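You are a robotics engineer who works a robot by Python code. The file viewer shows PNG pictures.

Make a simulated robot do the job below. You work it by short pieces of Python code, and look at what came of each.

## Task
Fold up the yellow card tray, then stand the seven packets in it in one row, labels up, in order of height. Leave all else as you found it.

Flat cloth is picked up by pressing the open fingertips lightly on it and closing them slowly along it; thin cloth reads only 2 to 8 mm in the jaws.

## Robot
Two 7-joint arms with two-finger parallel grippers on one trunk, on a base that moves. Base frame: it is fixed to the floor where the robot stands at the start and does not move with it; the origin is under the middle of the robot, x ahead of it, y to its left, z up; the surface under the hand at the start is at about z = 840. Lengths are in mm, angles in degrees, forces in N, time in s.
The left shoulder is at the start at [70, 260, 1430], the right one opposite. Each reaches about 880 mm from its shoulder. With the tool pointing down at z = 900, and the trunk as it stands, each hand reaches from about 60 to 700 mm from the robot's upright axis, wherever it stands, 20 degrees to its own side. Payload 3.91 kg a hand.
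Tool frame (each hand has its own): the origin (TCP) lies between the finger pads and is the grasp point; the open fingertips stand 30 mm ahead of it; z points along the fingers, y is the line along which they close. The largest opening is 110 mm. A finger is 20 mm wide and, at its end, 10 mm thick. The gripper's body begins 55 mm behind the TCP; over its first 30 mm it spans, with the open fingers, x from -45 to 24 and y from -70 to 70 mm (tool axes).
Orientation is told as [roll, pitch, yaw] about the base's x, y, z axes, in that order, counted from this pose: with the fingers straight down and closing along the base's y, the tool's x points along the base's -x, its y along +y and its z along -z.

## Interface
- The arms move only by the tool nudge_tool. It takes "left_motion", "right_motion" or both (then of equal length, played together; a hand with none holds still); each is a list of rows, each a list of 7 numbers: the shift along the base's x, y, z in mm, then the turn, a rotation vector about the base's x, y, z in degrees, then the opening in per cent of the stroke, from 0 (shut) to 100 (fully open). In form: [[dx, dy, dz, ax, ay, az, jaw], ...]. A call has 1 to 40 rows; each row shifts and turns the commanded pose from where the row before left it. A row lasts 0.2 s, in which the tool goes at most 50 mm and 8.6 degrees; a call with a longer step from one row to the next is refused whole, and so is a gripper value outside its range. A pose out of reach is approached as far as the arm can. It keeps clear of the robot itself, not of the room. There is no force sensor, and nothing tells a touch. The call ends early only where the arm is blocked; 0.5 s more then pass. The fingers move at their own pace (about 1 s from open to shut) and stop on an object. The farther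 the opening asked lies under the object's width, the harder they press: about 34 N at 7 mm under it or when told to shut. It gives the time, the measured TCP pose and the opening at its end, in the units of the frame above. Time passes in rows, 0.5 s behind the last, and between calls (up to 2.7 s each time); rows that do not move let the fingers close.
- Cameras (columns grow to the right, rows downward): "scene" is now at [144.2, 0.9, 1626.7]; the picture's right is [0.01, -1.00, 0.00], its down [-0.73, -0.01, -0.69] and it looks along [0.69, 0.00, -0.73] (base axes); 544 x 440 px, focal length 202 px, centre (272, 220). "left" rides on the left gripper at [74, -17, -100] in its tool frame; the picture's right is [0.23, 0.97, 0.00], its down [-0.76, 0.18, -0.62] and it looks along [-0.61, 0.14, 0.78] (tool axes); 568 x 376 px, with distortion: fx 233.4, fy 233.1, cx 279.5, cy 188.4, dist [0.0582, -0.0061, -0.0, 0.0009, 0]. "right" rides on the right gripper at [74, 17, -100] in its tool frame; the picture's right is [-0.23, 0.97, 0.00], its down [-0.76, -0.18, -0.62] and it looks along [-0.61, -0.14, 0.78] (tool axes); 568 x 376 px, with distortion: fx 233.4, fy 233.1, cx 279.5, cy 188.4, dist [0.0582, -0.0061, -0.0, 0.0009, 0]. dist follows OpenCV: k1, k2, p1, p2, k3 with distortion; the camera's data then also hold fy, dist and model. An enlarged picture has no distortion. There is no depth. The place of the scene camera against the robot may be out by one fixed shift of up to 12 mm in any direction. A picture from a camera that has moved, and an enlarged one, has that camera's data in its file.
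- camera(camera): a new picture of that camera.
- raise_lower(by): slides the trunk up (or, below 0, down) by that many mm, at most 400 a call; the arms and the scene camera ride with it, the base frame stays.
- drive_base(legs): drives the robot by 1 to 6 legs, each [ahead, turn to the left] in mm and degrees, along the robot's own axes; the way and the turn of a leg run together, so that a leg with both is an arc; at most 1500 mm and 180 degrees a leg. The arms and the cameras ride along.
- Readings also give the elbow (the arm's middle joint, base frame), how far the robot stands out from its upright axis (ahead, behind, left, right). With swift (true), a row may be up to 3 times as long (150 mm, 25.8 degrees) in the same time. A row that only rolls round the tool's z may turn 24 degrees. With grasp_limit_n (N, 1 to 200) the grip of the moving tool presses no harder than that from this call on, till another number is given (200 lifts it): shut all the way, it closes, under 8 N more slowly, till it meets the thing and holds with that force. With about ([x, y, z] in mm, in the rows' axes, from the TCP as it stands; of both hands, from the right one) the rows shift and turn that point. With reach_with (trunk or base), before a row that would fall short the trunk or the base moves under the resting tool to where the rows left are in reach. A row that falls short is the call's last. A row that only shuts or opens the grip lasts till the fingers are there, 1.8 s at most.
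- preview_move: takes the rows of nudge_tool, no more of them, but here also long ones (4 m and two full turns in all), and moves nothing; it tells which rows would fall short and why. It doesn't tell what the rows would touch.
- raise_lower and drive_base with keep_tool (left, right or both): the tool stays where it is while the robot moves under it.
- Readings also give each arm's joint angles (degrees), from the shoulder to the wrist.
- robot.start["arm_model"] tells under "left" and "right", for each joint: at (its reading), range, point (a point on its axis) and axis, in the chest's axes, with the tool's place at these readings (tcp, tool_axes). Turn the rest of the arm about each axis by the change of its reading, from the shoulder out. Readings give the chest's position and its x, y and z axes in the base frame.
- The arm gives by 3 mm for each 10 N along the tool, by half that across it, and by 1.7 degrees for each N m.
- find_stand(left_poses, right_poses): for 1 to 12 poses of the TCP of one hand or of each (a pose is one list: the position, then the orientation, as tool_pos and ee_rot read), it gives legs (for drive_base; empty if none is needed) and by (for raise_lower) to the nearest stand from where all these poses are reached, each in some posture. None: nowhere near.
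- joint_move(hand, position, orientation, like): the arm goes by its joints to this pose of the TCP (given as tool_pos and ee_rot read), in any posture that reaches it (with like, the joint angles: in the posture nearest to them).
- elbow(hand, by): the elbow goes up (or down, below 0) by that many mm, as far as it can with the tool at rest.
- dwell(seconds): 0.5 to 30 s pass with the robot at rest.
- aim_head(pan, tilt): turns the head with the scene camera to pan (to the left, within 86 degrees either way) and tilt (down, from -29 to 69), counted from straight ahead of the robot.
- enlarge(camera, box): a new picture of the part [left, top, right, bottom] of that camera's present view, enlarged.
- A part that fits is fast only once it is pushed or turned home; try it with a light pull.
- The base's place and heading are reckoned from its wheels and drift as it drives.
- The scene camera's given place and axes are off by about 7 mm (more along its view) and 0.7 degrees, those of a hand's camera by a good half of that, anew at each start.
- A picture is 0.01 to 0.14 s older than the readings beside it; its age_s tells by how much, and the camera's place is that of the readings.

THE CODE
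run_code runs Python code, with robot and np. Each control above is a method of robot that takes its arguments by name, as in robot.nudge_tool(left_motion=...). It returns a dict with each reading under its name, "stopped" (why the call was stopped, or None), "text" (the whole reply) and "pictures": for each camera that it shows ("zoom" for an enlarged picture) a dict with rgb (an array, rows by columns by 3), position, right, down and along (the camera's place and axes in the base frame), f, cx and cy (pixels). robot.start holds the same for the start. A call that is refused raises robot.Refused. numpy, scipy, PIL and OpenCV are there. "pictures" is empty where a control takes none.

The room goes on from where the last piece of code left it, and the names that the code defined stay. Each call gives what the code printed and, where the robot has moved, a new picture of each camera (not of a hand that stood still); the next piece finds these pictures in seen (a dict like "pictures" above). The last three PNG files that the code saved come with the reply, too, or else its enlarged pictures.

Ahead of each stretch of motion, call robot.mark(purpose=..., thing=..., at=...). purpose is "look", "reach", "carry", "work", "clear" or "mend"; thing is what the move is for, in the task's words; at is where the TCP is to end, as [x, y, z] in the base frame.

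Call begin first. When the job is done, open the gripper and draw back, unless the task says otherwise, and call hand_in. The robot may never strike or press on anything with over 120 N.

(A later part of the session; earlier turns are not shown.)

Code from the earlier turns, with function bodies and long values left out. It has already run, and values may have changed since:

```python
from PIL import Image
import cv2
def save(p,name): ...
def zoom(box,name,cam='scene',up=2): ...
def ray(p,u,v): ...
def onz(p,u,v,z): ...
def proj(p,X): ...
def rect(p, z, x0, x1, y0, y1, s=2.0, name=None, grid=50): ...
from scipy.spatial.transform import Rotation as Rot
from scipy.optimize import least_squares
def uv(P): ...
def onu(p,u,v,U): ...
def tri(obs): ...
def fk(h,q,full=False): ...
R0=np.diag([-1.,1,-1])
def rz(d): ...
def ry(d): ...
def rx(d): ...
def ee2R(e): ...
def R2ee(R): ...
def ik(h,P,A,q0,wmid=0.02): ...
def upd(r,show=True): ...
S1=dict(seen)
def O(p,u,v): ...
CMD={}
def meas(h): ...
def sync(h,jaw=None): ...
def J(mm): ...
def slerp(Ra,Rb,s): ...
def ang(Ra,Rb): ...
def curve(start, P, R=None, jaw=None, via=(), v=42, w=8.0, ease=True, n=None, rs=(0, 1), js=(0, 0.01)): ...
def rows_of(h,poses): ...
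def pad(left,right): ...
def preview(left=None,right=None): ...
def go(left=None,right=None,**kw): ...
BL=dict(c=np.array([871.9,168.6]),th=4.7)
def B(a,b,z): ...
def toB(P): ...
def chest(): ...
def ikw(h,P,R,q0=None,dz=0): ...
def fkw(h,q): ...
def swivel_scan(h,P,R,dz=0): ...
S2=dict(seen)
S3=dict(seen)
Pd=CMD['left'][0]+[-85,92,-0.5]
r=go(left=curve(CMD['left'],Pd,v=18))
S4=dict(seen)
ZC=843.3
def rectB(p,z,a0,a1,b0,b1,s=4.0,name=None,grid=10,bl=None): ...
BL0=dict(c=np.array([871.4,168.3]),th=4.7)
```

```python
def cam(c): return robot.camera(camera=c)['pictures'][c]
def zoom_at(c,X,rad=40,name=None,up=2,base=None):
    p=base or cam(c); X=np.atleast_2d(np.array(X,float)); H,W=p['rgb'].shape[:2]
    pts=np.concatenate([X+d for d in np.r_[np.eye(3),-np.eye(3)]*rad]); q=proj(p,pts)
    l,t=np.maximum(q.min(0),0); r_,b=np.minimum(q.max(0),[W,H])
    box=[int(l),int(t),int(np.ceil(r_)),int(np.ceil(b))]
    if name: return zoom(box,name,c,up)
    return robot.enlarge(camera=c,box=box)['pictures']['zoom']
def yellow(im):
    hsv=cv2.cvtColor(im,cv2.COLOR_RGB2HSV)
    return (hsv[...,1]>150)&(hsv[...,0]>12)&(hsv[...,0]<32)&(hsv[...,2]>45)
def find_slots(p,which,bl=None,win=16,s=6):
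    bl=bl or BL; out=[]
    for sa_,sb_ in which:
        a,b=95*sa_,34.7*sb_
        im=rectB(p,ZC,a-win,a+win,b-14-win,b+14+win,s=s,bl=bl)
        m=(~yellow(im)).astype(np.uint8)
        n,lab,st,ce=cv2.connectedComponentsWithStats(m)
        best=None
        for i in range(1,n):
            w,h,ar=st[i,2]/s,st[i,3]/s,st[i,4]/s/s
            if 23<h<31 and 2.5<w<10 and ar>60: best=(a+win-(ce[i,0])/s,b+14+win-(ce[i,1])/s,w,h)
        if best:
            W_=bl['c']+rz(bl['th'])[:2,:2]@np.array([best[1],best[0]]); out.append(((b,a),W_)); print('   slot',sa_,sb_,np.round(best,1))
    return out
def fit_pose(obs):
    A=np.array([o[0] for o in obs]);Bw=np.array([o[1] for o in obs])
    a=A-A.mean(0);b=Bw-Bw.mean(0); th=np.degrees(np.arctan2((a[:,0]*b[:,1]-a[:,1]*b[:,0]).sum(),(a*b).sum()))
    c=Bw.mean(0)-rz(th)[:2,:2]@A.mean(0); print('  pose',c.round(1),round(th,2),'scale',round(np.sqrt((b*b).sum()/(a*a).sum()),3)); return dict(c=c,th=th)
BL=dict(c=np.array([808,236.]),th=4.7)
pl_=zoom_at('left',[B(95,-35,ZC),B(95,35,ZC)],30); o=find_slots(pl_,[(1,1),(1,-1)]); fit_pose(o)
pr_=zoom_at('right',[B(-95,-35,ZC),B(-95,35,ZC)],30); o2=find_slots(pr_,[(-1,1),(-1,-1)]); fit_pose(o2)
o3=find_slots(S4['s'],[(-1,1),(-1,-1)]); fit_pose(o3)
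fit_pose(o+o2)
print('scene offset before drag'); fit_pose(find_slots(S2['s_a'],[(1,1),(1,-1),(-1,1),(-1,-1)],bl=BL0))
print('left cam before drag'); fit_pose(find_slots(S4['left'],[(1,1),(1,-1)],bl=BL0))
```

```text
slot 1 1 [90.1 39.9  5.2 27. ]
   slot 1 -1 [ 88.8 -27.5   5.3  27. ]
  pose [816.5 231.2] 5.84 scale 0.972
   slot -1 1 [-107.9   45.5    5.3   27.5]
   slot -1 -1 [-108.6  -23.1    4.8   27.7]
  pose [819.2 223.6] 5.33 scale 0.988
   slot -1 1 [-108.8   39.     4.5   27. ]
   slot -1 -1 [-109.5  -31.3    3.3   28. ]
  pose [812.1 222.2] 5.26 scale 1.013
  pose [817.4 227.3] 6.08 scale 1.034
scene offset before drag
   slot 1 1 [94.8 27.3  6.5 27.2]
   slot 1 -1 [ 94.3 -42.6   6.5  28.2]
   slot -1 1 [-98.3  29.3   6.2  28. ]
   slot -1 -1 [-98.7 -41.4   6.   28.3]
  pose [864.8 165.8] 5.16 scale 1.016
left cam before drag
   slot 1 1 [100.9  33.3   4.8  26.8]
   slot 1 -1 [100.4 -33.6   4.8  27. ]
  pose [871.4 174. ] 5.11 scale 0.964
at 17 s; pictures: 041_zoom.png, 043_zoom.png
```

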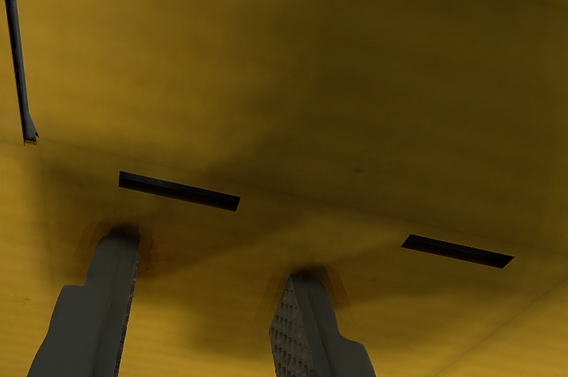

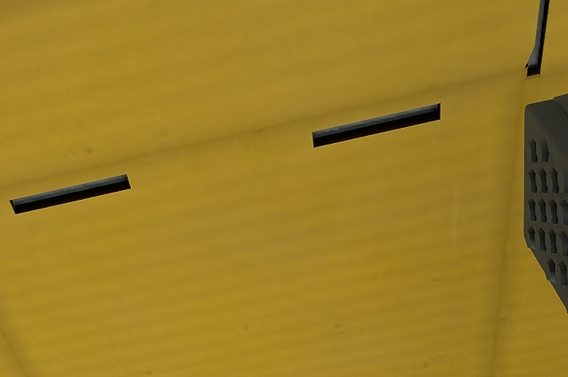

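```python
def camR(p):
    M=np.array([p['right'],p['down'],p['along']],float).T
    U,_,Vt=np.linalg.svd(M); return U@Vt
MOUNT={}
for h,p in(('left',cam('left')),('right',cam('right'))):
    P,R=meas(h); MOUNT[h]=(R.T@(np.array(p['position'])-P),R.T@camR(p)); print(h,MOUNT[h][0].round(1),MOUNT[h][1].T.round(3).tolist())
def corr(p,d):
    q=dict(p); R=camR(p); q['position']=np.array(p['position'])+R@d[:3]
    R=R@Rot.from_rotvec(np.radians(d[3:])).as_matrix(); q['right'],q['down'],q['along']=R.T; return q
def intool(p,h):
    q=dict(p); q['position']=MOUNT[h][0]; q['right'],q['down'],q['along']=MOUNT[h][1].T; return q
D0=dict(si=92.7,so=97.3,s0=21,s1=48.2,wa=98,wb=112.5,ta=200.5,tb=60,oa=149,ob=67,ea=159,eb=95,ca=135,cb=108)
OBS=[]
def add(c,p,k,lst,div=2):
    for sa_,an,sb_,bn,u,v in lst: OBS.append((c,p,k,sa_,an,sb_,bn,u/div,v/div))
add('right',S1['r_a'],0,[(-1,'so',-1,'s1',601,341),(-1,'si',-1,'s1',617,338),(-1,'si',-1,'s0',649,425),(-1,'so',-1,'s0',634,427),(-1,'so',1,'s0',679,540),(-1,'si',1,'s0',692,538),(-1,'si',1,'s1',715,602),(-1,'so',1,'s1',703,604),(-1,'wa',-1,'wb',498,87),(-1,'ea',-1,'eb',297,221),(-1,'ca',-1,'cb',361,144),(-1,'ta',-1,'tb',232,378),(-1,'oa',-1,'ob',390,317)])
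add('right',S1['r_b'],0,[(1,'si',-1,'s1',566,372),(1,'so',-1,'s1',586,368),(1,'so',-1,'s0',570,479),(1,'si',-1,'s0',551,482),(1,'wa',-1,'wb',643,30),(1,'ea',-1,'eb',962,56),(1,'ca',-1,'cb',843,6),(1,'oa',-1,'ob',856,226),(1,'ta',-1,'tb',1113,204),(1,'ta',1,'tb',914,665)])
add('scene',S1['s_a'],0,[(1,'wa',-1,'wb',399,731),(-1,'wa',-1,'wb',1019,736),(1,'wa',1,'wb',402,146),(1,'ca',-1,'cb',288,716),(1,'ea',-1,'eb',214,676),(1,'oa',-1,'ob',248,592),(1,'ta',-1,'tb',98,572),(1,'ta',1,'tb',126,263),(1,'si',-1,'s1',419,542),(1,'si',-1,'s0',419,466),(1,'si',1,'s0',419,358),(1,'si',1,'s1',420,292)])
add('left',S1['l_a'],0,[(1,'ta',1,'tb',259,551),(1,'ea',1,'eb',123,643)])
add('right',S2['r_b'],0,[(1,'si',1,'s1',346,486),(1,'si',1,'s0',453,467),(1,'so',1,'s0',455,474),(1,'so',1,'s1',349,493),(1,'si',-1,'s0',622,437),(1,'si',-1,'s1',735,417),(1,'so',-1,'s1',737,425),(1,'so',-1,'s0',624,445),(1,'wa',-1,'wb',1015,379),(1,'wa',1,'wb',111,535),(1,'ca',1,'cb',184,592),(1,'ea',1,'eb',265,617),(1,'ca',-1,'cb',987,458),(1,'ea',-1,'eb',936,509)])
add('scene',S2['s_a'],0,[(1,'wa',-1,'wb',291,667),(-1,'wa',-1,'wb',820,671),(1,'wa',1,'wb',294,186),(-1,'wa',1,'wb',731,189),(1,'ta',-1,'tb',34,535),(1,'ta',1,'tb',59,281),(-1,'ta',-1,'tb',1055,543),(1,'ea',-1,'eb',132,622),(1,'ca',-1,'cb',195,654),(-1,'ea',-1,'eb',972,628),(-1,'ca',-1,'cb',916,660),(1,'si',-1,'s1',308,509),(1,'si',1,'s1',307,306),(-1,'si',-1,'s1',776,514),(-1,'si',1,'s1',740,309)])
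add('left',S4['left'],0,[(1,'so',-1,'s1',181,10),(1,'so',-1,'s0',256,31),(1,'si',-1,'s0',255,44),(1,'si',-1,'s1',182,23),(1,'so',1,'s0',356,60),(1,'so',1,'s1',418,73),(1,'si',1,'s1',413,82),(1,'si',1,'s0',352,69)],1)
add('left',pl_,1,[(1,'so',-1,'s1',120,171),(1,'so',-1,'s0',240,197),(1,'si',-1,'s0',236,211),(1,'si',-1,'s1',119,186),(1,'so',1,'s0',411,234),(1,'so',1,'s1',514,256),(1,'si',1,'s1',502,268),(1,'si',1,'s0',401,247)],1)
add('right',pr_,1,[(-1,'so',1,'s1',10,200),(-1,'so',1,'s0',127,175),(-1,'si',1,'s0',131,188),(-1,'si',1,'s1',15,214),(-1,'so',-1,'s0',313,132),(-1,'so',-1,'s1',440,103),(-1,'si',-1,'s1',440,119),(-1,'si',-1,'s0',314,148)],1)
add('scene',S4['s'],1,[(1,'wa',-1,'wb',345,643),(-1,'wa',-1,'wb',897,641),(-1,'wa',1,'wb',824,119),(1,'ta',-1,'tb',82,501),(1,'ea',-1,'eb',181,594),(-1,'ea',-1,'eb',1058,591),(-1,'ea',1,'eb',972,151),(-1,'si',-1,'s1',858,469),(-1,'si',1,'s1',829,247)])
FING=[('right',S1['r_a'],1,-54.9,456/2,419/2),('right',S1['r_a'],-1,-54.9,505/2,511/2),('right',S1['r_b'],1,54.9,363/2,468/2),('right',S1['r_b'],-1,54.9,361/2,584/2),
      ('left',S3['l'],1,-20,342/2,232/2),('left',S3['l'],1,20,779/2,333/2),('left',S3['l'],-1,20,715/2,497/2),('left',S1['l_a'],1,-54.9,1124/2,373/2),('left',S1['l_a'],-1,-54.9,1126/2,540/2)]
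keys=list(D0); views=list({id(o[1]):0 for o in OBS})
def unpack(x):
    cal=dict(left=x[0:6],right=x[6:12],scene=x[12:18]); D=dict(zip(keys,x[18:18+len(keys)])); y=x[18+len(keys):]
    return cal,D,y[0],y[1],y[2],y[3],y[4:10].reshape(2,3),y[10:].reshape(-1,6)
def res(x):
    cal,D,zc,fw,fz,fy,ps,vw=unpack(x); r=[]; cache={}
    for c,p,k,sa_,an,sb_,bn,u,v in OBS:
        if id(p) not in cache: cache[id(p)]=corr(p,cal[c]+vw[views.index(id(p))])
        X=np.r_[ps[k][:2]+rz(ps[k][2])[:2,:2]@[sb_*D[bn],sa_*D[an]],zc]
        r+=list((proj(cache[id(p)],X)-[u,v])/0.8)
    for h,p,sx,y,u,v in FING:
        r+=list((proj(corr(intool(p,h),cal[h]),[sx*fw,y+np.sign(y)*fy,fz])-[u,v])/2.0)
    sg=np.array([2.5]*3+[.3]*3)
    r+=list(cal['left']/sg)+list(cal['right']/sg)+list(cal['scene']/np.array([8]*3+[.6]*3))+[(zc-843.4)/0.7,(fw-9)/1.5,(fz-29.5)/1,fy/0.7]
    r+=list((vw/np.array([.35]*3+[.06]*3)).ravel())
    return np.array(r)
x0=np.r_[np.zeros(18),[D0[k] for k in keys],843.4,9,29.5,0,871.4,168.3,4.7,818,226,5.3,np.zeros(6*len(views))]
sol=least_squares(res,x0,loss='soft_l1'); CAL,DIM,zc,fw,fz,fy,ps,vw=unpack(sol.x)
print({k:v.round(2) for k,v in CAL.items()}); print({k:round(v,1) for k,v in DIM.items()}); print(zc,fw,fz,fy,ps.round(2)); print(np.sqrt((sol.fun[:2*len(OBS)]**2).mean()),sol.fun[2*len(OBS):2*len(OBS)+18].round(1))
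```

```text
left [  73.1  -17.7 -100.9] [[0.229, 0.973, -0.003], [-0.763, 0.178, -0.622], [-0.605, 0.145, 0.783]]
right [ 74.9  16.9 -99.4] [[-0.226, 0.974, -0.003], [-0.762, -0.178, -0.622], [-0.607, -0.138, 0.783]]
{'left': array([-0.85,  2.46, -0.97, -0.02,  0.08, -0.07]), 'right': array([-0.22,  3.41, -2.52,  0.41,  0.07, -0.43]), 'scene': array([ -0.84, -10.46,   7.56,  -0.43,  -0.14,  -0.  ])}
{'si': np.float64(94.3), 'so': np.float64(98.9), 's0': np.float64(21.1), 's1': np.float64(48.8), 'wa': np.float64(100.2), 'wb': np.float64(113.9), 'ta': np.float64(203.3), 'tb': np.float64(60.4), 'oa': np.float64(151.4), 'ob': np.float64(67.5), 'ea': np.float64(161.8), 'eb': np.float64(96.1), 'ca': np.float64(137.0), 'cb': np.float64(109.4)}
842.7917473146616 9.521452234543265 29.776730157109178 0.670516793350825 [[872.29 169.3    5.28]
 [818.02 226.3    5.95]]
0.5847655508681147 [ 0.3  0.6 -0.1  0.6 -0.2  1.   0.   0.7 -0.3  0.6 -0.3 -0.8  0.4 -0.4
  0.5 -0.8 -0.2  0.1]
at 17 s; pictures: none, as the robot has not moved
```

```python
_cam_raw=cam
def cam(c): return corr(robot.camera(camera=c)['pictures'][c],CAL[c])
_zoom_raw=zoom
def zoom(box,name,cam='scene',up=2): return corr(_zoom_raw(box,name,cam,up),CAL[cam])
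def zoom_at(c,X,rad=40,name='zz.png',up=2):
    p=cam(c); X=np.atleast_2d(np.array(X,float)); H,W=p['rgb'].shape[:2]
    pts=np.concatenate([X+d for d in np.r_[np.eye(3),-np.eye(3)]*rad]); q=proj(p,pts)
    l,t=np.maximum(q.min(0),0); r_,b=np.minimum(q.max(0),[W,H])
    return zoom([int(l),int(t),int(np.ceil(r_)),int(np.ceil(b))],name,c,up)
ZC=843.0; ZT=841.0
BL=dict(c=np.array([818.0,226.3]),th=5.9)
def RB(M): return rz(BL['th'])@M@R0
def tcp_for(X,R,pt): return np.array(X)-R@np.array(pt,float)
RL=RB(rx(-25)@rz(-90))
Ph=B(46,0,874.8-4.5)
P0=CMD['left'][0]
pl=curve(CMD['left'],P0+[2,-2,12],n=2,ease=False)
pl+=curve(pl[-1],Ph+[0,0,8],RL,via=[(P0+Ph)/2+[0,0,16]],n=4)
pl+=curve(pl[-1],Ph,n=3,ease=False)
RF=RB(ry(3)@rz(90)); print((RF@[0,-55,30]).round(1))
padF=[0,-55,30]
Pe=tcp_for(B(-45,114+7,ZT+0.5-1.0),RF,padF); print(Pe,toB(Pe))
pr=curve(CMD['right'],Pe+[0,0,7],RF,via=[B(-70,66,945)],v=22,w=5)
pr+=curve(pr[-1],Pe,n=3,ease=False)
preview(pl,pr)
robot.mark(purpose='reach',thing='yellow card tray, far long wall',at=Pe.tolist())
r=go(pl,pr)
```

```text
[ 53.1   5.5 -32.8]
[889.91278809 188.49182108 873.33736364] [-45.          67.64545428 873.33736364]
12 rows: every row is in reach
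t 19.4 stopped None
  left [815.  271.4 873.6] [  0.1 -25.2 -84.2] 40.0 [71, 10, -108, 69, -41, 2, 59]
  right [889.5 189.6 874.3] [ 2.9  0.  96. ] 109.6 [72, -10, -120, 26, -64, 17, 43]
  chest [278.9, 215.6, 1359.0] [280.1, 213.5, 5.3]
  err left [ 1.7 -0.7  3.3] [-0.2 -0.1 -0.1]
  err right [-0.4  1.1  1. ] [ 0.  -0.1  0.1]
at 19 s; pictures: scene, right, left
```

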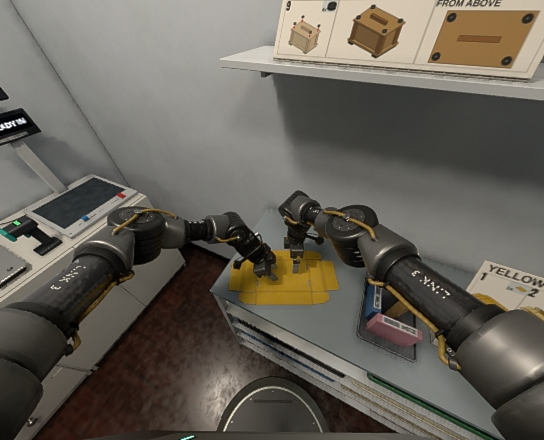

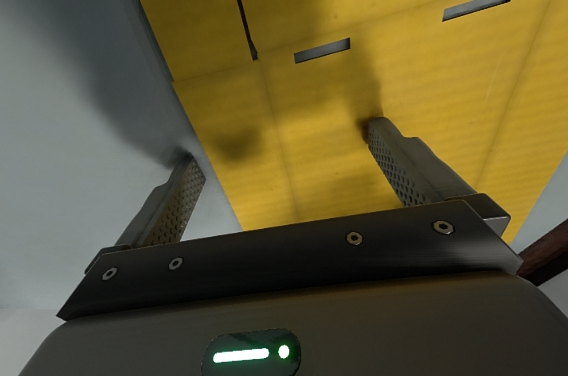

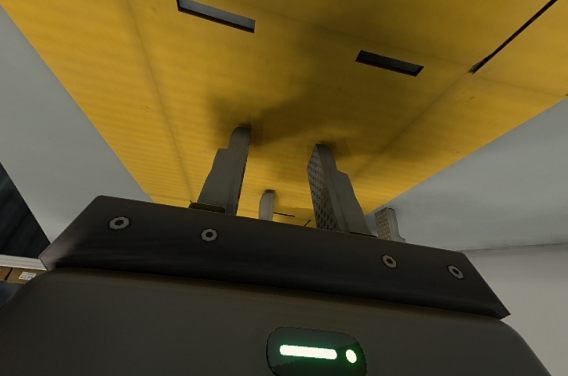

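```python
def tip(h,pt):
    P,R=meas(h); return P+R@np.array(pt,float)
print(toB(tip('right',padF)))
za=zoom_at('right',[tip('right',padF)],22,'z1.png')
zb_=zoom_at('left',[tip('right',padF)],25,'z2.png')
rectB(za,ZC,-80,-15,95,140,s=12,name='r1.png',grid=5);
```

```text
[-43.76203868 120.76046042 841.55580758]
at 19 s; pictures: z1.png, z2.png, r1.png
```

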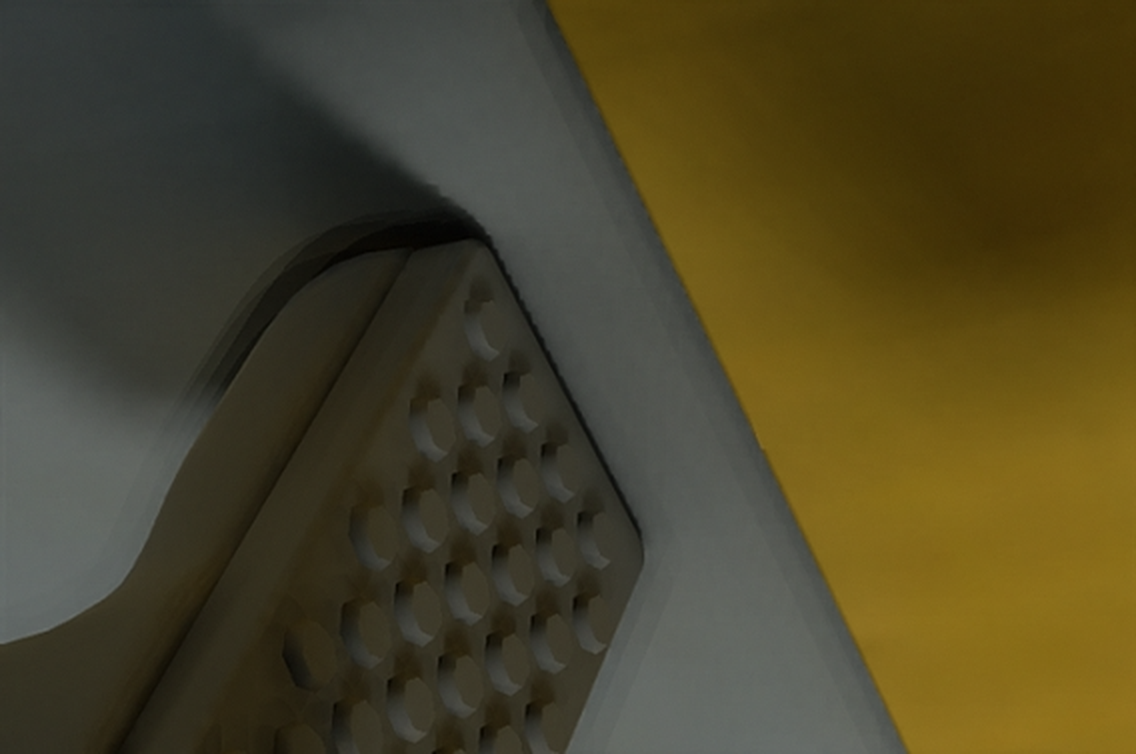

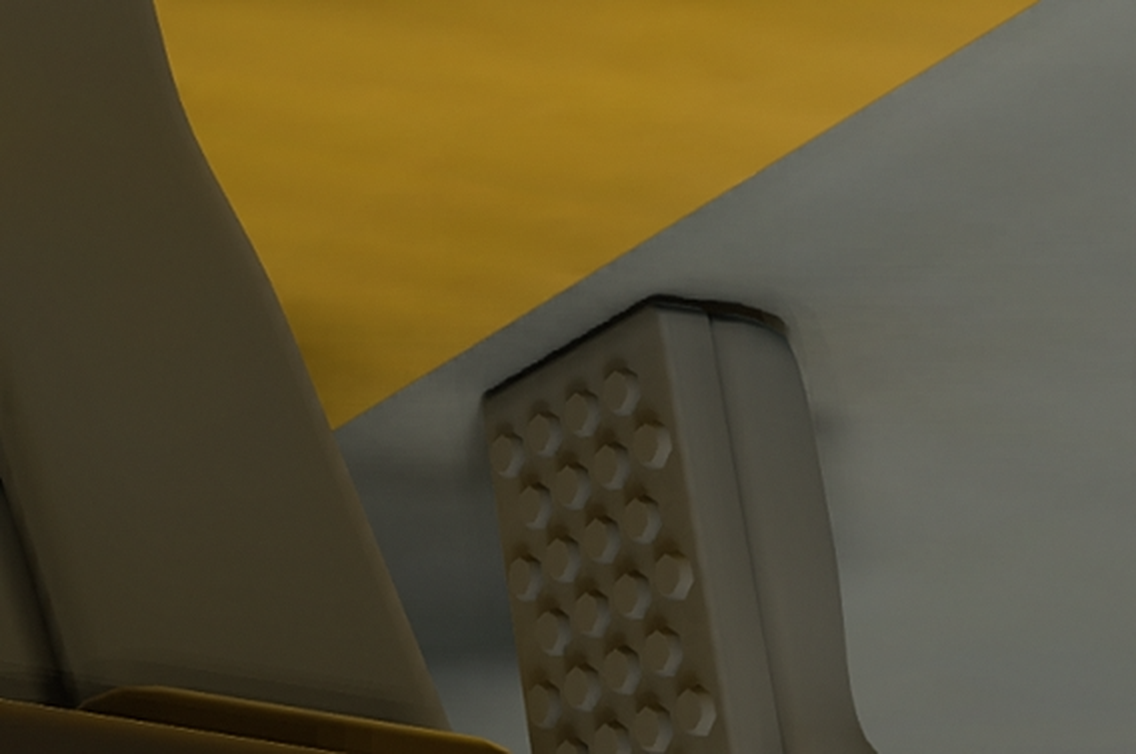

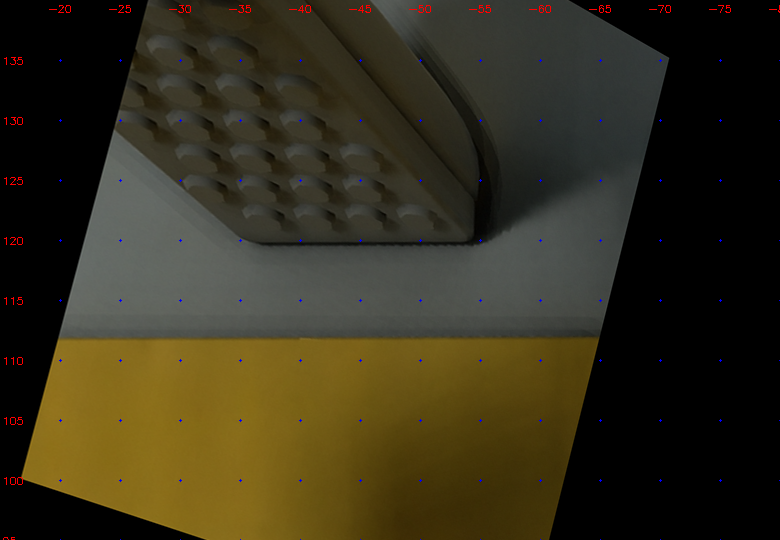

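```python
def padpose(R,pt,a,b,z,j): return [tcp_for(B(a,b,z),R,pt),R,j]
path=[(117,840.5),(113,840.5),(110,840.5),(109,840.6),(108.8,842.5),(108.4,845),(107.8,848),(106.8,852),(105.2,856),(103,860)]
pr=[padpose(RF,padF,-45,b,z,100) for b,z in path]
robot.mark(purpose='work',thing='yellow card tray, far long wall',at=pr[-1][0].tolist())
r=go(right=pr)
za=zoom_at('left',[tip('right',padF)],45,'z1.png')
```

```text
t 22.6 stopped None
  left [813.9 269.4 873.7] [  0.  -25.1 -84.4] 40.0 [71, 10, -108, 69, -41, 2, 59]
  right [872.7 185.5 892.5] [ 3.1  0.  96. ] 110.0 [75, -2, -111, 44, -67, 6, 49]
  chest [279.0, 215.6, 1359.0] [280.1, 213.5, 5.3]
  err left [ 0.6 -2.7  3.4] [-0.1 -0.  -0.3]
  err right [ 0.7 -1.1 -0.3] [-0.   0.1  0.1]
at 23 s; pictures: scene, right, z1.png
```

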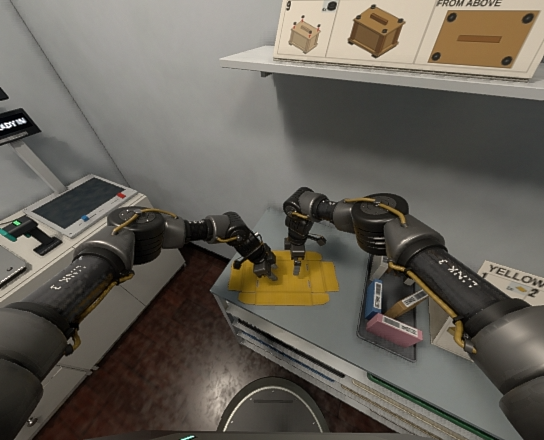

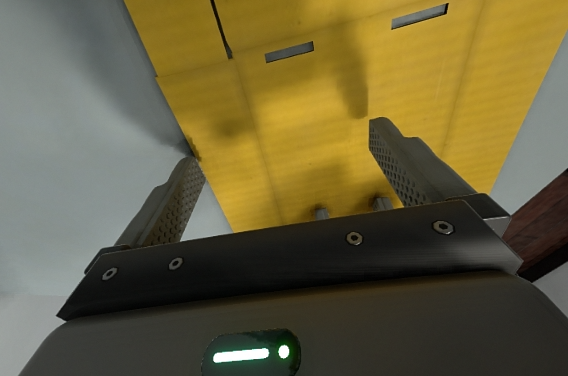

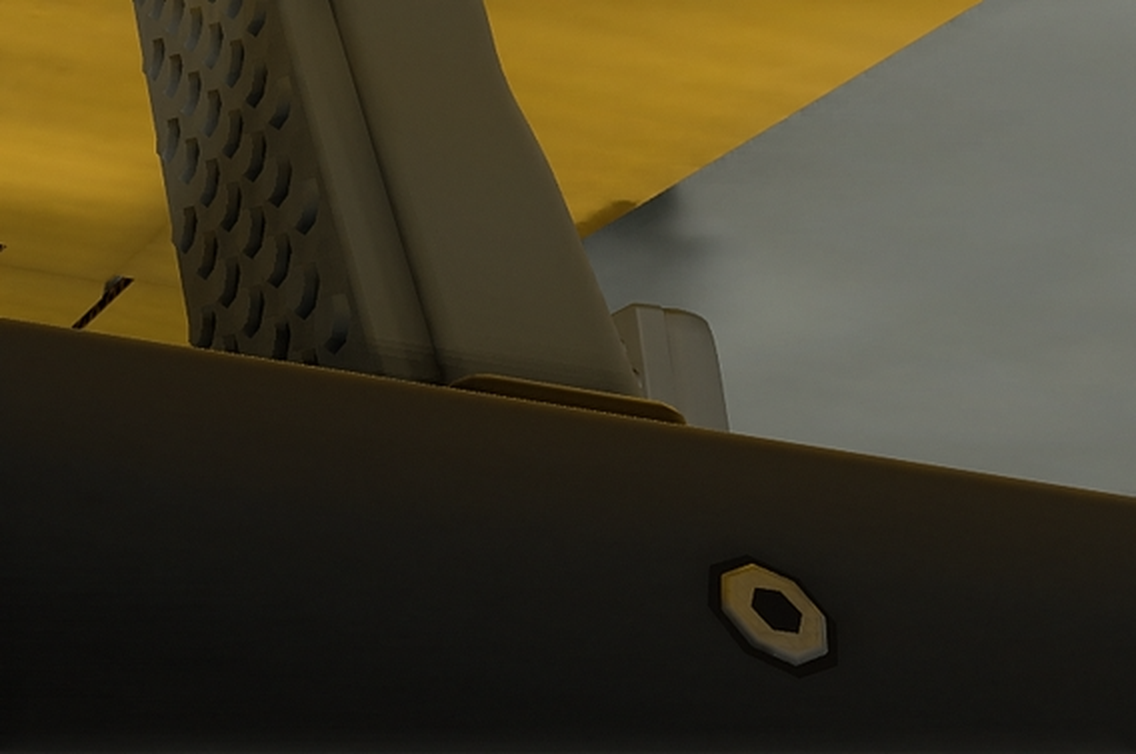

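```python
pr0=cam('right'); pl0=cam('left')
za=zoom([110,0,330,230],'z1.png','right')
zl_=zoom([160,0,440,100],'z2.png','left')
rectB(za,ZC,-150,30,0,135,s=6,name='r1.png',grid=10)
o=find_slots(zl_,[(1,1),(1,-1)]); fit_pose(o)
zr2=zoom([250,0,470,90],'z3.png','right'); o2=find_slots(zr2,[(-1,1),(-1,-1)]); fit_pose(o2); fit_pose(o+o2)
zs_=zoom([225,232,345,312],'z2.png')
```

```text
slot 1 1 [99.  32.5  5.2 27.5]
code20:30: RuntimeWarning: invalid value encountered in scalar divide
  c=Bw.mean(0)-rz(th)[:2,:2]@A.mean(0); print('  pose',c.round(1),round(th,2),'scale',round(np.sqrt((b*b).sum()/(a*a).sum()),3)); return dict(c=c,th=th)
  pose [805.4 233.1] 0.0 scale nan
   slot -1 1 [-94.8  31.3   5.3  28. ]
   slot -1 -1 [-94.  -38.7   5.5  28.3]
  pose [815.3 226.6] 5.27 scale 1.007
  pose [814.8 227.8] 5.62 scale 1.018
at 23 s; pictures: r1.png, z3.png, z2.png
```

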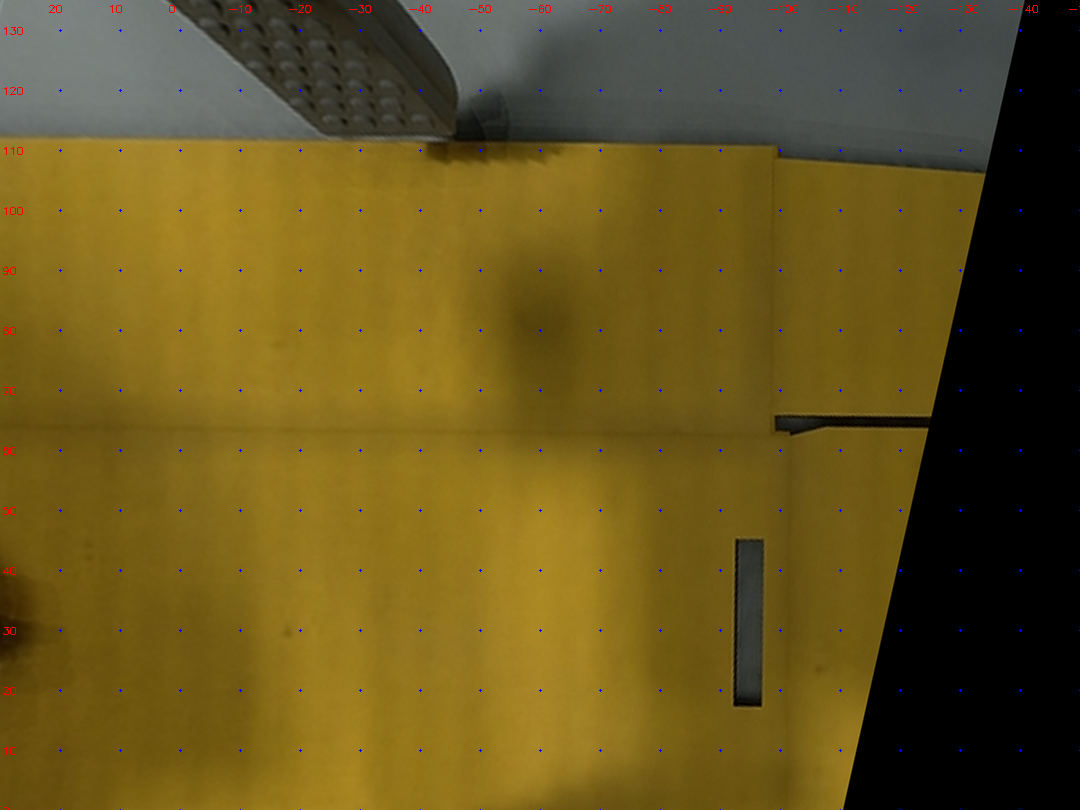

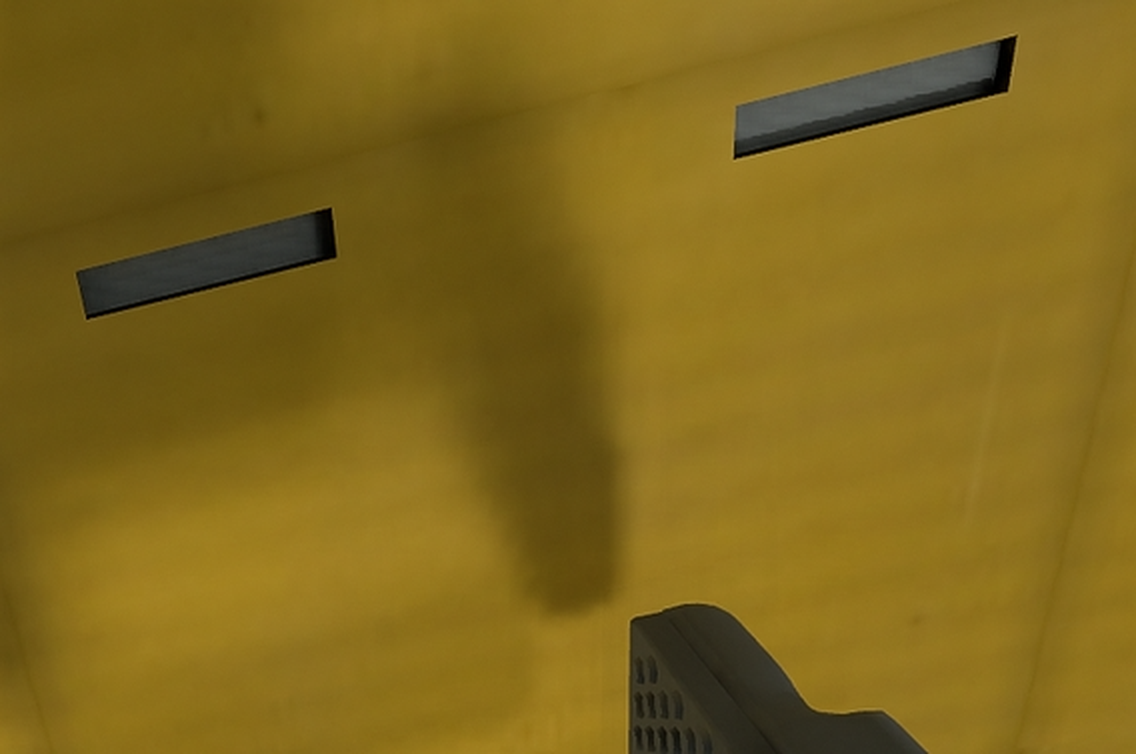

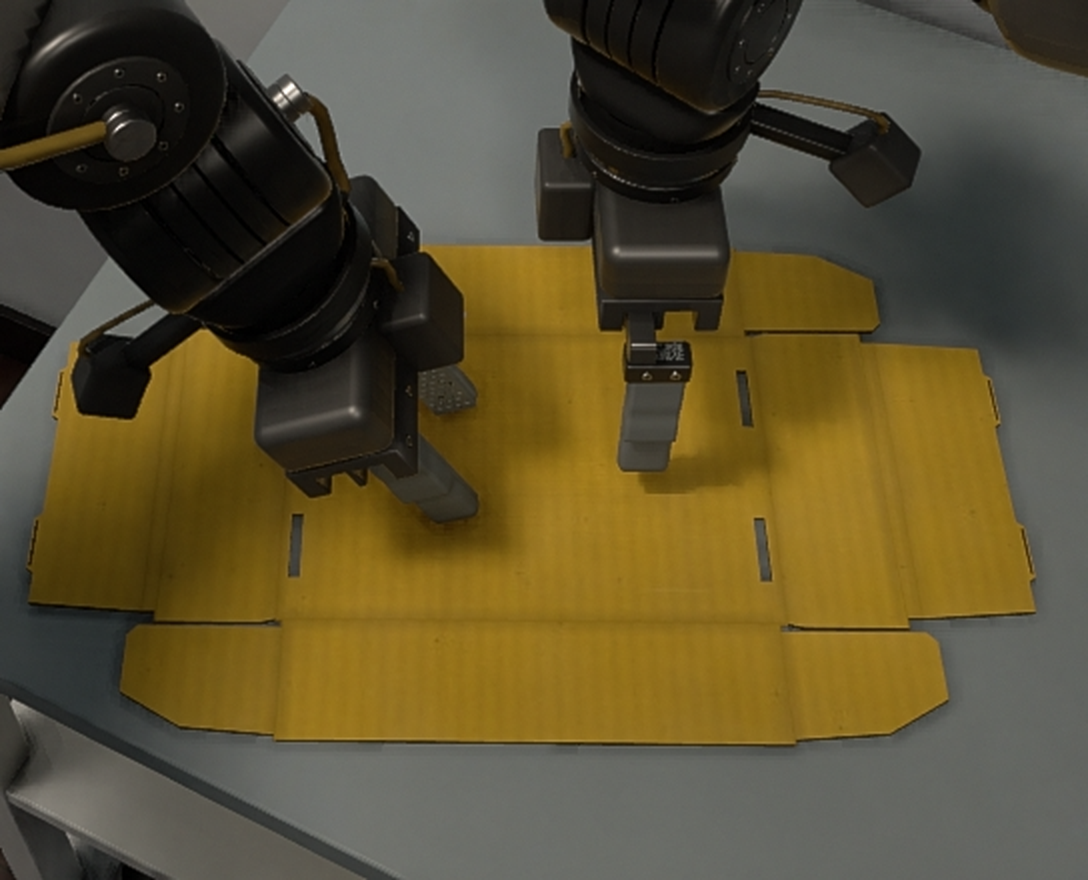

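```python
BL=dict(c=np.array([815.0,227.3]),th=5.4)
ze=zoom([200,200,400,380],'z1.png')
im=rect(ze,ZT,560,960,0,520,s=2.2,name='r1.png')
pl0=cam('left'); rect(pl0,ZT,560,960,0,520,s=2.2,name='r2.png');
```

```text
at 23 s; pictures: z1.png, r1.png, r2.png
```

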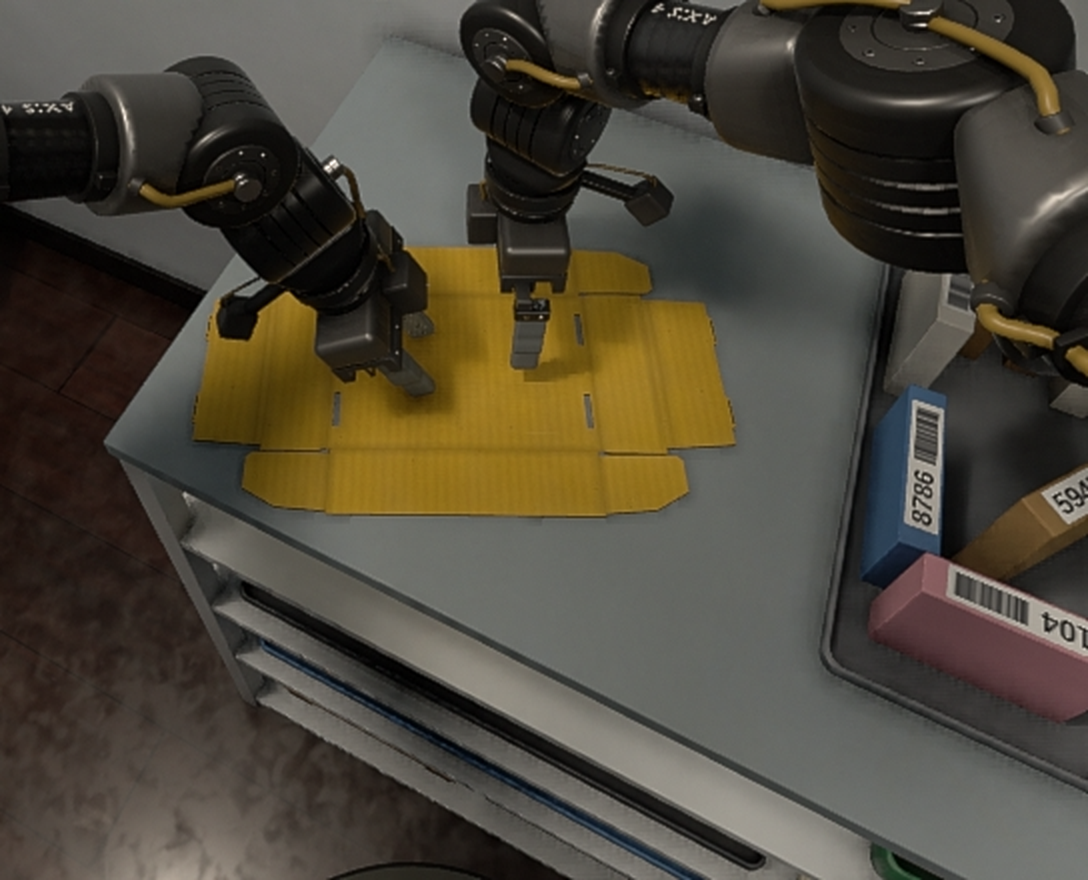

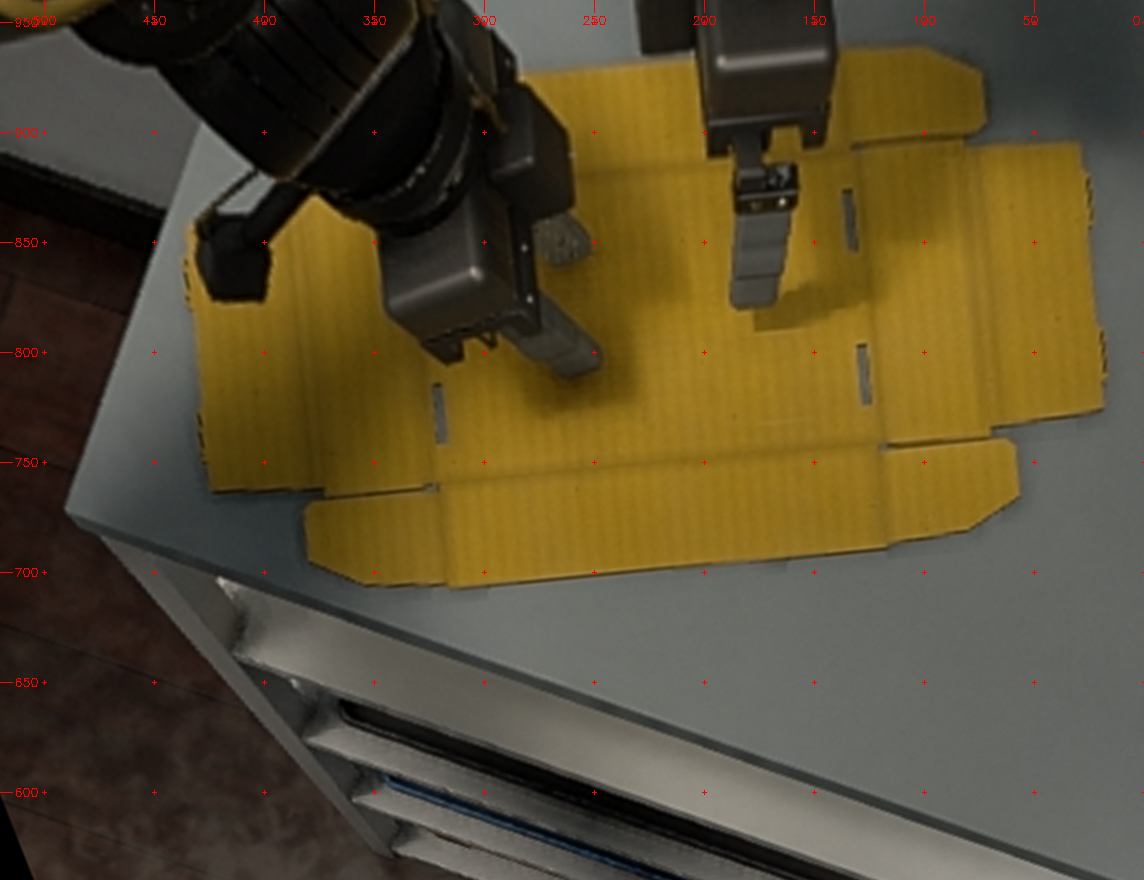

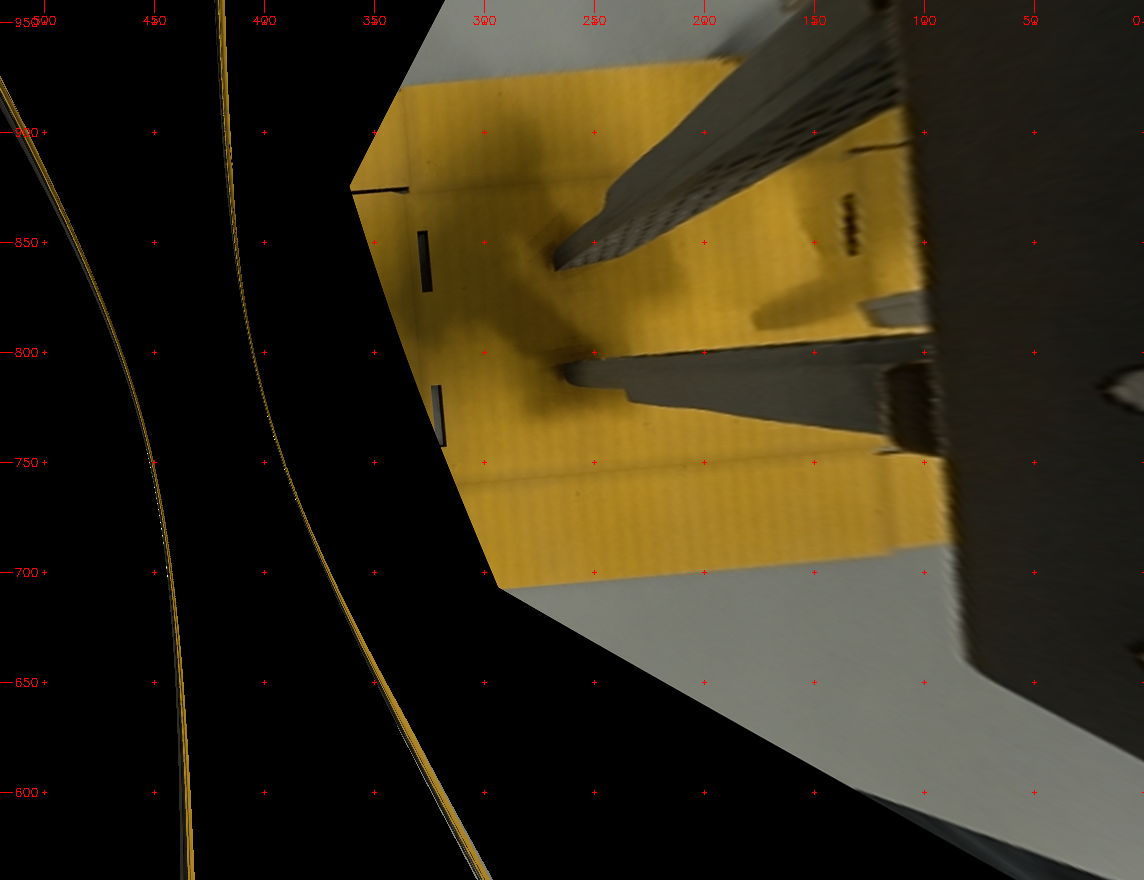

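```python
T0=np.array([727.5,490.5]); eu=np.array([0.944,-0.330]); ev=np.array([-0.330,-0.944])
def uv(P): P=np.asarray(P)[:2]-T0; return np.array([P@eu,P@ev]).round(1)
print(toB(tip('right',padF)),toB(meas('left')[0]))
db=rz(BL['th'])@np.array([-72.,0,0])
pr=curve(CMD['right'],tcp_for(B(-45,119,840.6),RF,padF),via=[tcp_for(B(-45,121,862),RF,padF)],n=5)
pr+=[padpose(RF,padF,-45,114,840.6,100)]
pl=curve(CMD['left'],CMD['left'][0]+[0,0,1.8],n=6,ease=False)
pr+=curve(pr[-1],pr[-1][0]+db,n=8)
pl+=curve(pl[-1],pl[-1][0]+db,n=8)
robot.mark(purpose='carry',thing='yellow card tray',at=pr[-1][0].tolist())
r=go(pl,pr)
BL['c']=BL['c']+db[:2]
def locate(views,names=None):
    obs=[]
    for c,which in views:
        p=zoom_at(c,[B(95*sa_,34.7*sb_,ZC) for sa_,sb_ in which],26,'zz.png',1)
        o=find_slots(p,which); obs+=o
        if len(o)>1: fit_pose(o)
    return fit_pose(obs) if len(obs)>1 else None
bl=locate([('right',[(-1,1),(-1,-1)]),('left',[(1,1),(1,-1)])])
ze=zoom([215,245,355,345],'z1.png')
```

```text
[-46.48642352 106.80442802 859.56956518] [ 42.01667785   2.86684183 873.7       ]
t 25.8 stopped None
  left [744.3 264.  874.2] [  0.  -25.1 -84.1] 39.8 [69, 14, -108, 87, -41, -10, 66]
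  right [811.1 179.8 873. ] [ 2.6 -0.1 95.8] 110.0 [73, 5, -108, 66, -67, -6, 62]
  chest [280.6, 214.6, 1360.2] [280.1, 213.5, 5.3]
  err left [ 2.7 -1.3  2.1] [-0.1 -0.  -0. ]
  err right [ 3.1 -1.2 -0.4] [ 0.1 -0.4 -0.1]
   slot -1 1 [-98.5  34.    6.3  28. ]
   slot -1 -1 [-94.5 -35.3   6.7  28.3]
  pose [748.3 219.3] 2.1 scale 1.001
   slot 1 1 [95.  46.1  6.5 27.8]
  pose [748.6 220.6] 2.05 scale 1.019
at 26 s; pictures: scene, right, left, zz.png, z1.png
```

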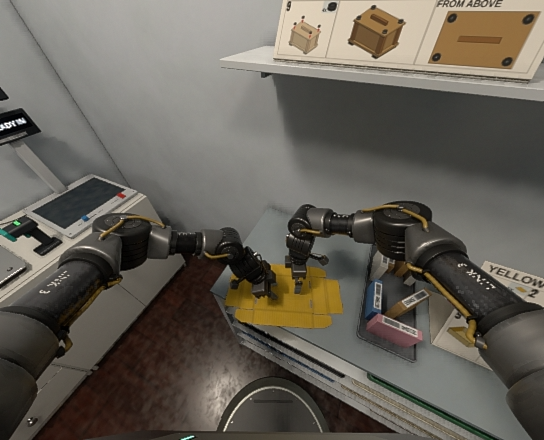

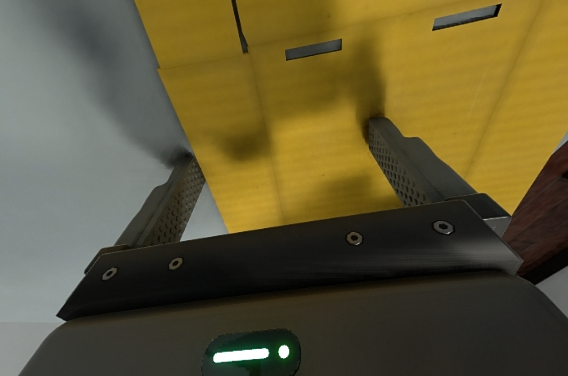

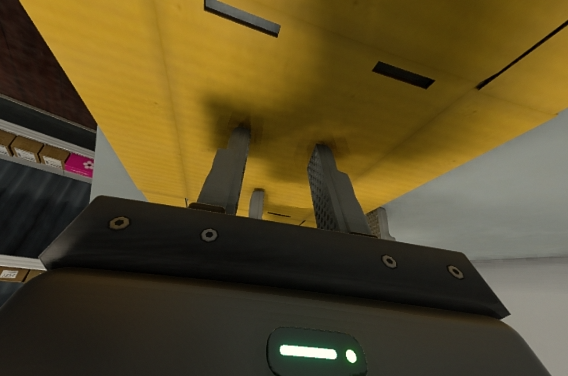

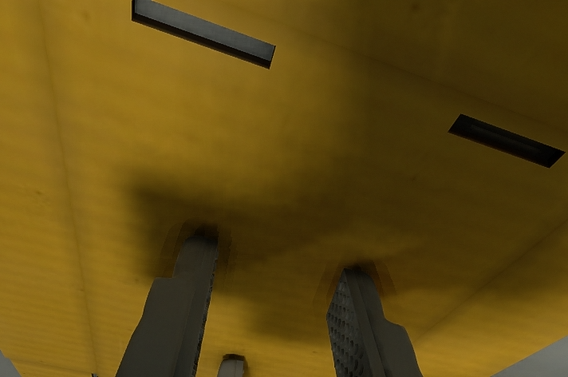

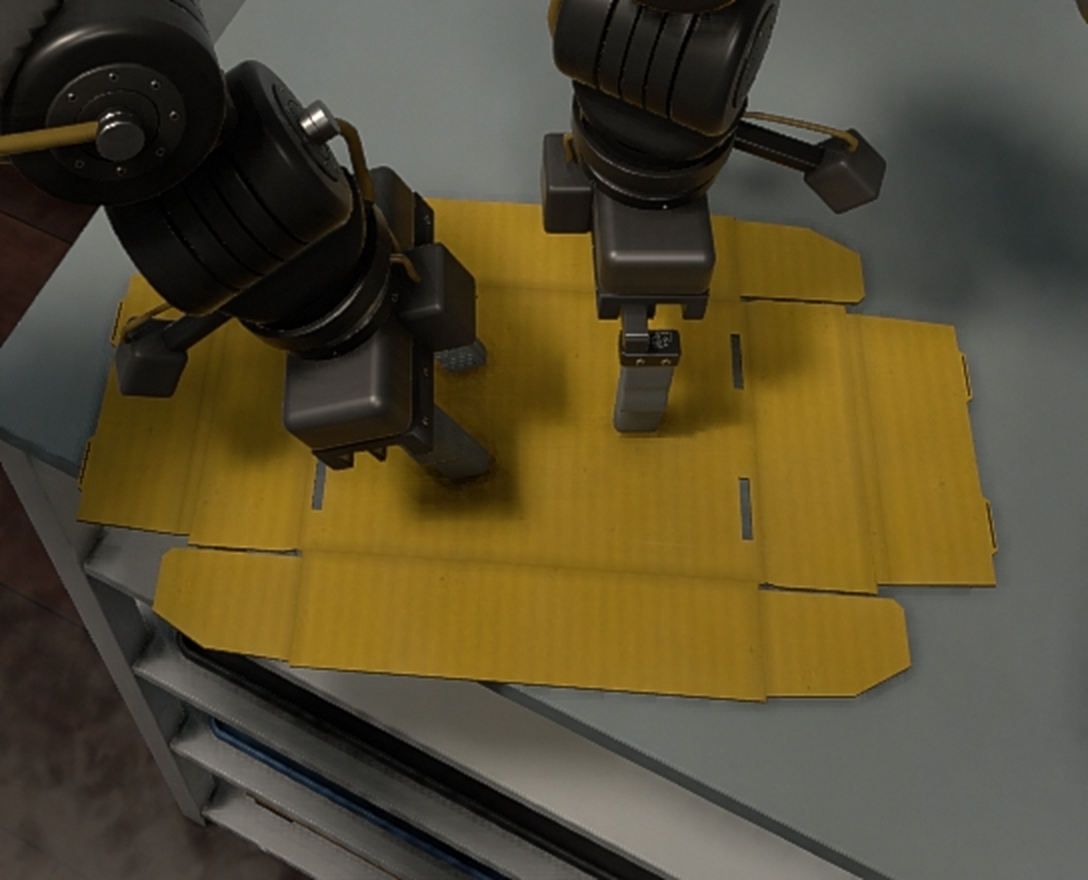

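```python
BL=dict(c=np.array([748.6,220.6]),th=2.05)
def tipcorners(p):
    P,R,j=p; o=j*1.1/2
    return np.array([P+R@np.array([x,s*(o+t),30]) for x in(-10,10) for s in(-1,1) for t in(0,10)])
def show(poses,k=1):
    for p in poses[::k]:
        c=np.array([toB(x) for x in tipcorners(p)]); i=c[:,2].argmin()
        print('  tcp',toB(p[0]).round(),'low',c[i].round(1),'j',round(p[2]))
def RW(t): return RB(ry(-t)@rz(-90))
def wallpose(th,t,a=74,off=0,R_=47.5,dep=15):
    n=np.array([np.cos(np.radians(t)),np.sin(np.radians(t))])
    e=np.array([-66.5-R_*np.cos(np.radians(th)),842+R_*np.sin(np.radians(th))])-off*n
    return [tcp_for(B(a,e[0],e[1]),RW(t),[0,-55,30-dep]),RW(t),100]
def hold_pose(a,b,press=4.5,op=30):
    R=RB(rx(25)@rz(90)); return [B(a-3.6,b,874.4-press),R,J(op)]
pre=wallpose(0,40,off=7)
back=pre[0]-pre[1][:,2]*32
P0=CMD['left'][0]
pl=curve(CMD['left'],back,pre[1],100,via=[P0+[0,5,70],back-pre[1][:,2]*35],v=24,w=6,rs=(0.12,0.85),js=(0.15,0.5))
pl+=curve(pl[-1],pre[0],n=3,ease=False)
hp=hold_pose(-25,6)
P0=CMD['right'][0]
pr=curve(CMD['right'],hp[0]+[0,0,9],hp[1],hp[2],via=[P0+[8,0,35],hp[0]+[0,0,40]],n=9,rs=(0.15,0.9),js=(0.15,0.2))
pr+=curve(pr[-1],hp[0],n=3,ease=False)
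show(pl); print(); show(pr); preview(pl,pr)
```

```text
tcp [ 46.  -6. 883.] low [ 40.9 -26.2 851.6] j 36
  tcp [ 49. -14. 900.] low [ 43.5 -43.3 867.4] j 38
  tcp [ 51. -24. 911.] low [ 47.2 -59.3 874.6] j 54
  tcp [ 55. -37. 919.] low [ 51.3 -77.4 877.9] j 70
  tcp [ 58. -51. 924.] low [ 55.9 -96.6 877.5] j 85
  tcp [ 62. -66. 927.] low [  60.9 -115.   873.9] j 100
  tcp [ 65. -80. 928.] low [  66.6 -124.9  871. ] j 100
  tcp [ 68. -93. 927.] low [  72.3 -132.8  866.6] j 100
  tcp [  71. -103.  924.] low [  77.7 -137.9  861. ] j 100
  tcp [  73. -109.  919.] low [  62.7 -139.5  854. ] j 100
  tcp [  74. -107.  909.] low [  64.  -138.   844.1] j 100
  tcp [  74. -101.  901.] low [  64.  -131.1  835.9] j 100
  tcp [ 74. -94. 893.] low [  64.  -124.2  827.8] j 100
  tcp [ 74. -87. 884.] low [  64.  -117.4  819.6] j 100

  tcp [-41.  58. 883.] low [-27.2 120.9 849.8] j 100
  tcp [-40.  54. 893.] low [-47.   77.9 861.2] j 27
  tcp [-38.  47. 898.] low [-43.5  71.3 866. ] j 27
  tcp [-36.  39. 900.] low [-39.7  62.9 868.5] j 27
  tcp [-34.  29. 901.] low [-35.7  53.9 868.8] j 27
  tcp [-32.  21. 899.] low [-31.9  45.2 866.9] j 27
  tcp [-30.  13. 894.] low [-28.4  37.9 862.7] j 27
  tcp [-29.   8. 888.] low [-25.5  32.9 856.3] j 27
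  tcp [-29.   6. 879.] low [-25.   21.  847.5] j 27
  tcp [-29.   6. 876.] low [-25.   21.  844.5] j 27
  tcp [-29.   6. 873.] low [-25.   21.  841.5] j 27
  tcp [-29.   6. 870.] low [-25.   21.  838.5] j 27
14 rows: left hand would fall short: row 10 (row 10: joint 2, 5 at its end (1 is at the shoulder); short by 7.0 mm and 5.0 degrees; another posture of the arm reaches the last pose; with reach_with the robot looks for a place from which the rows are in reach)
at 26 s; pictures: scene
```

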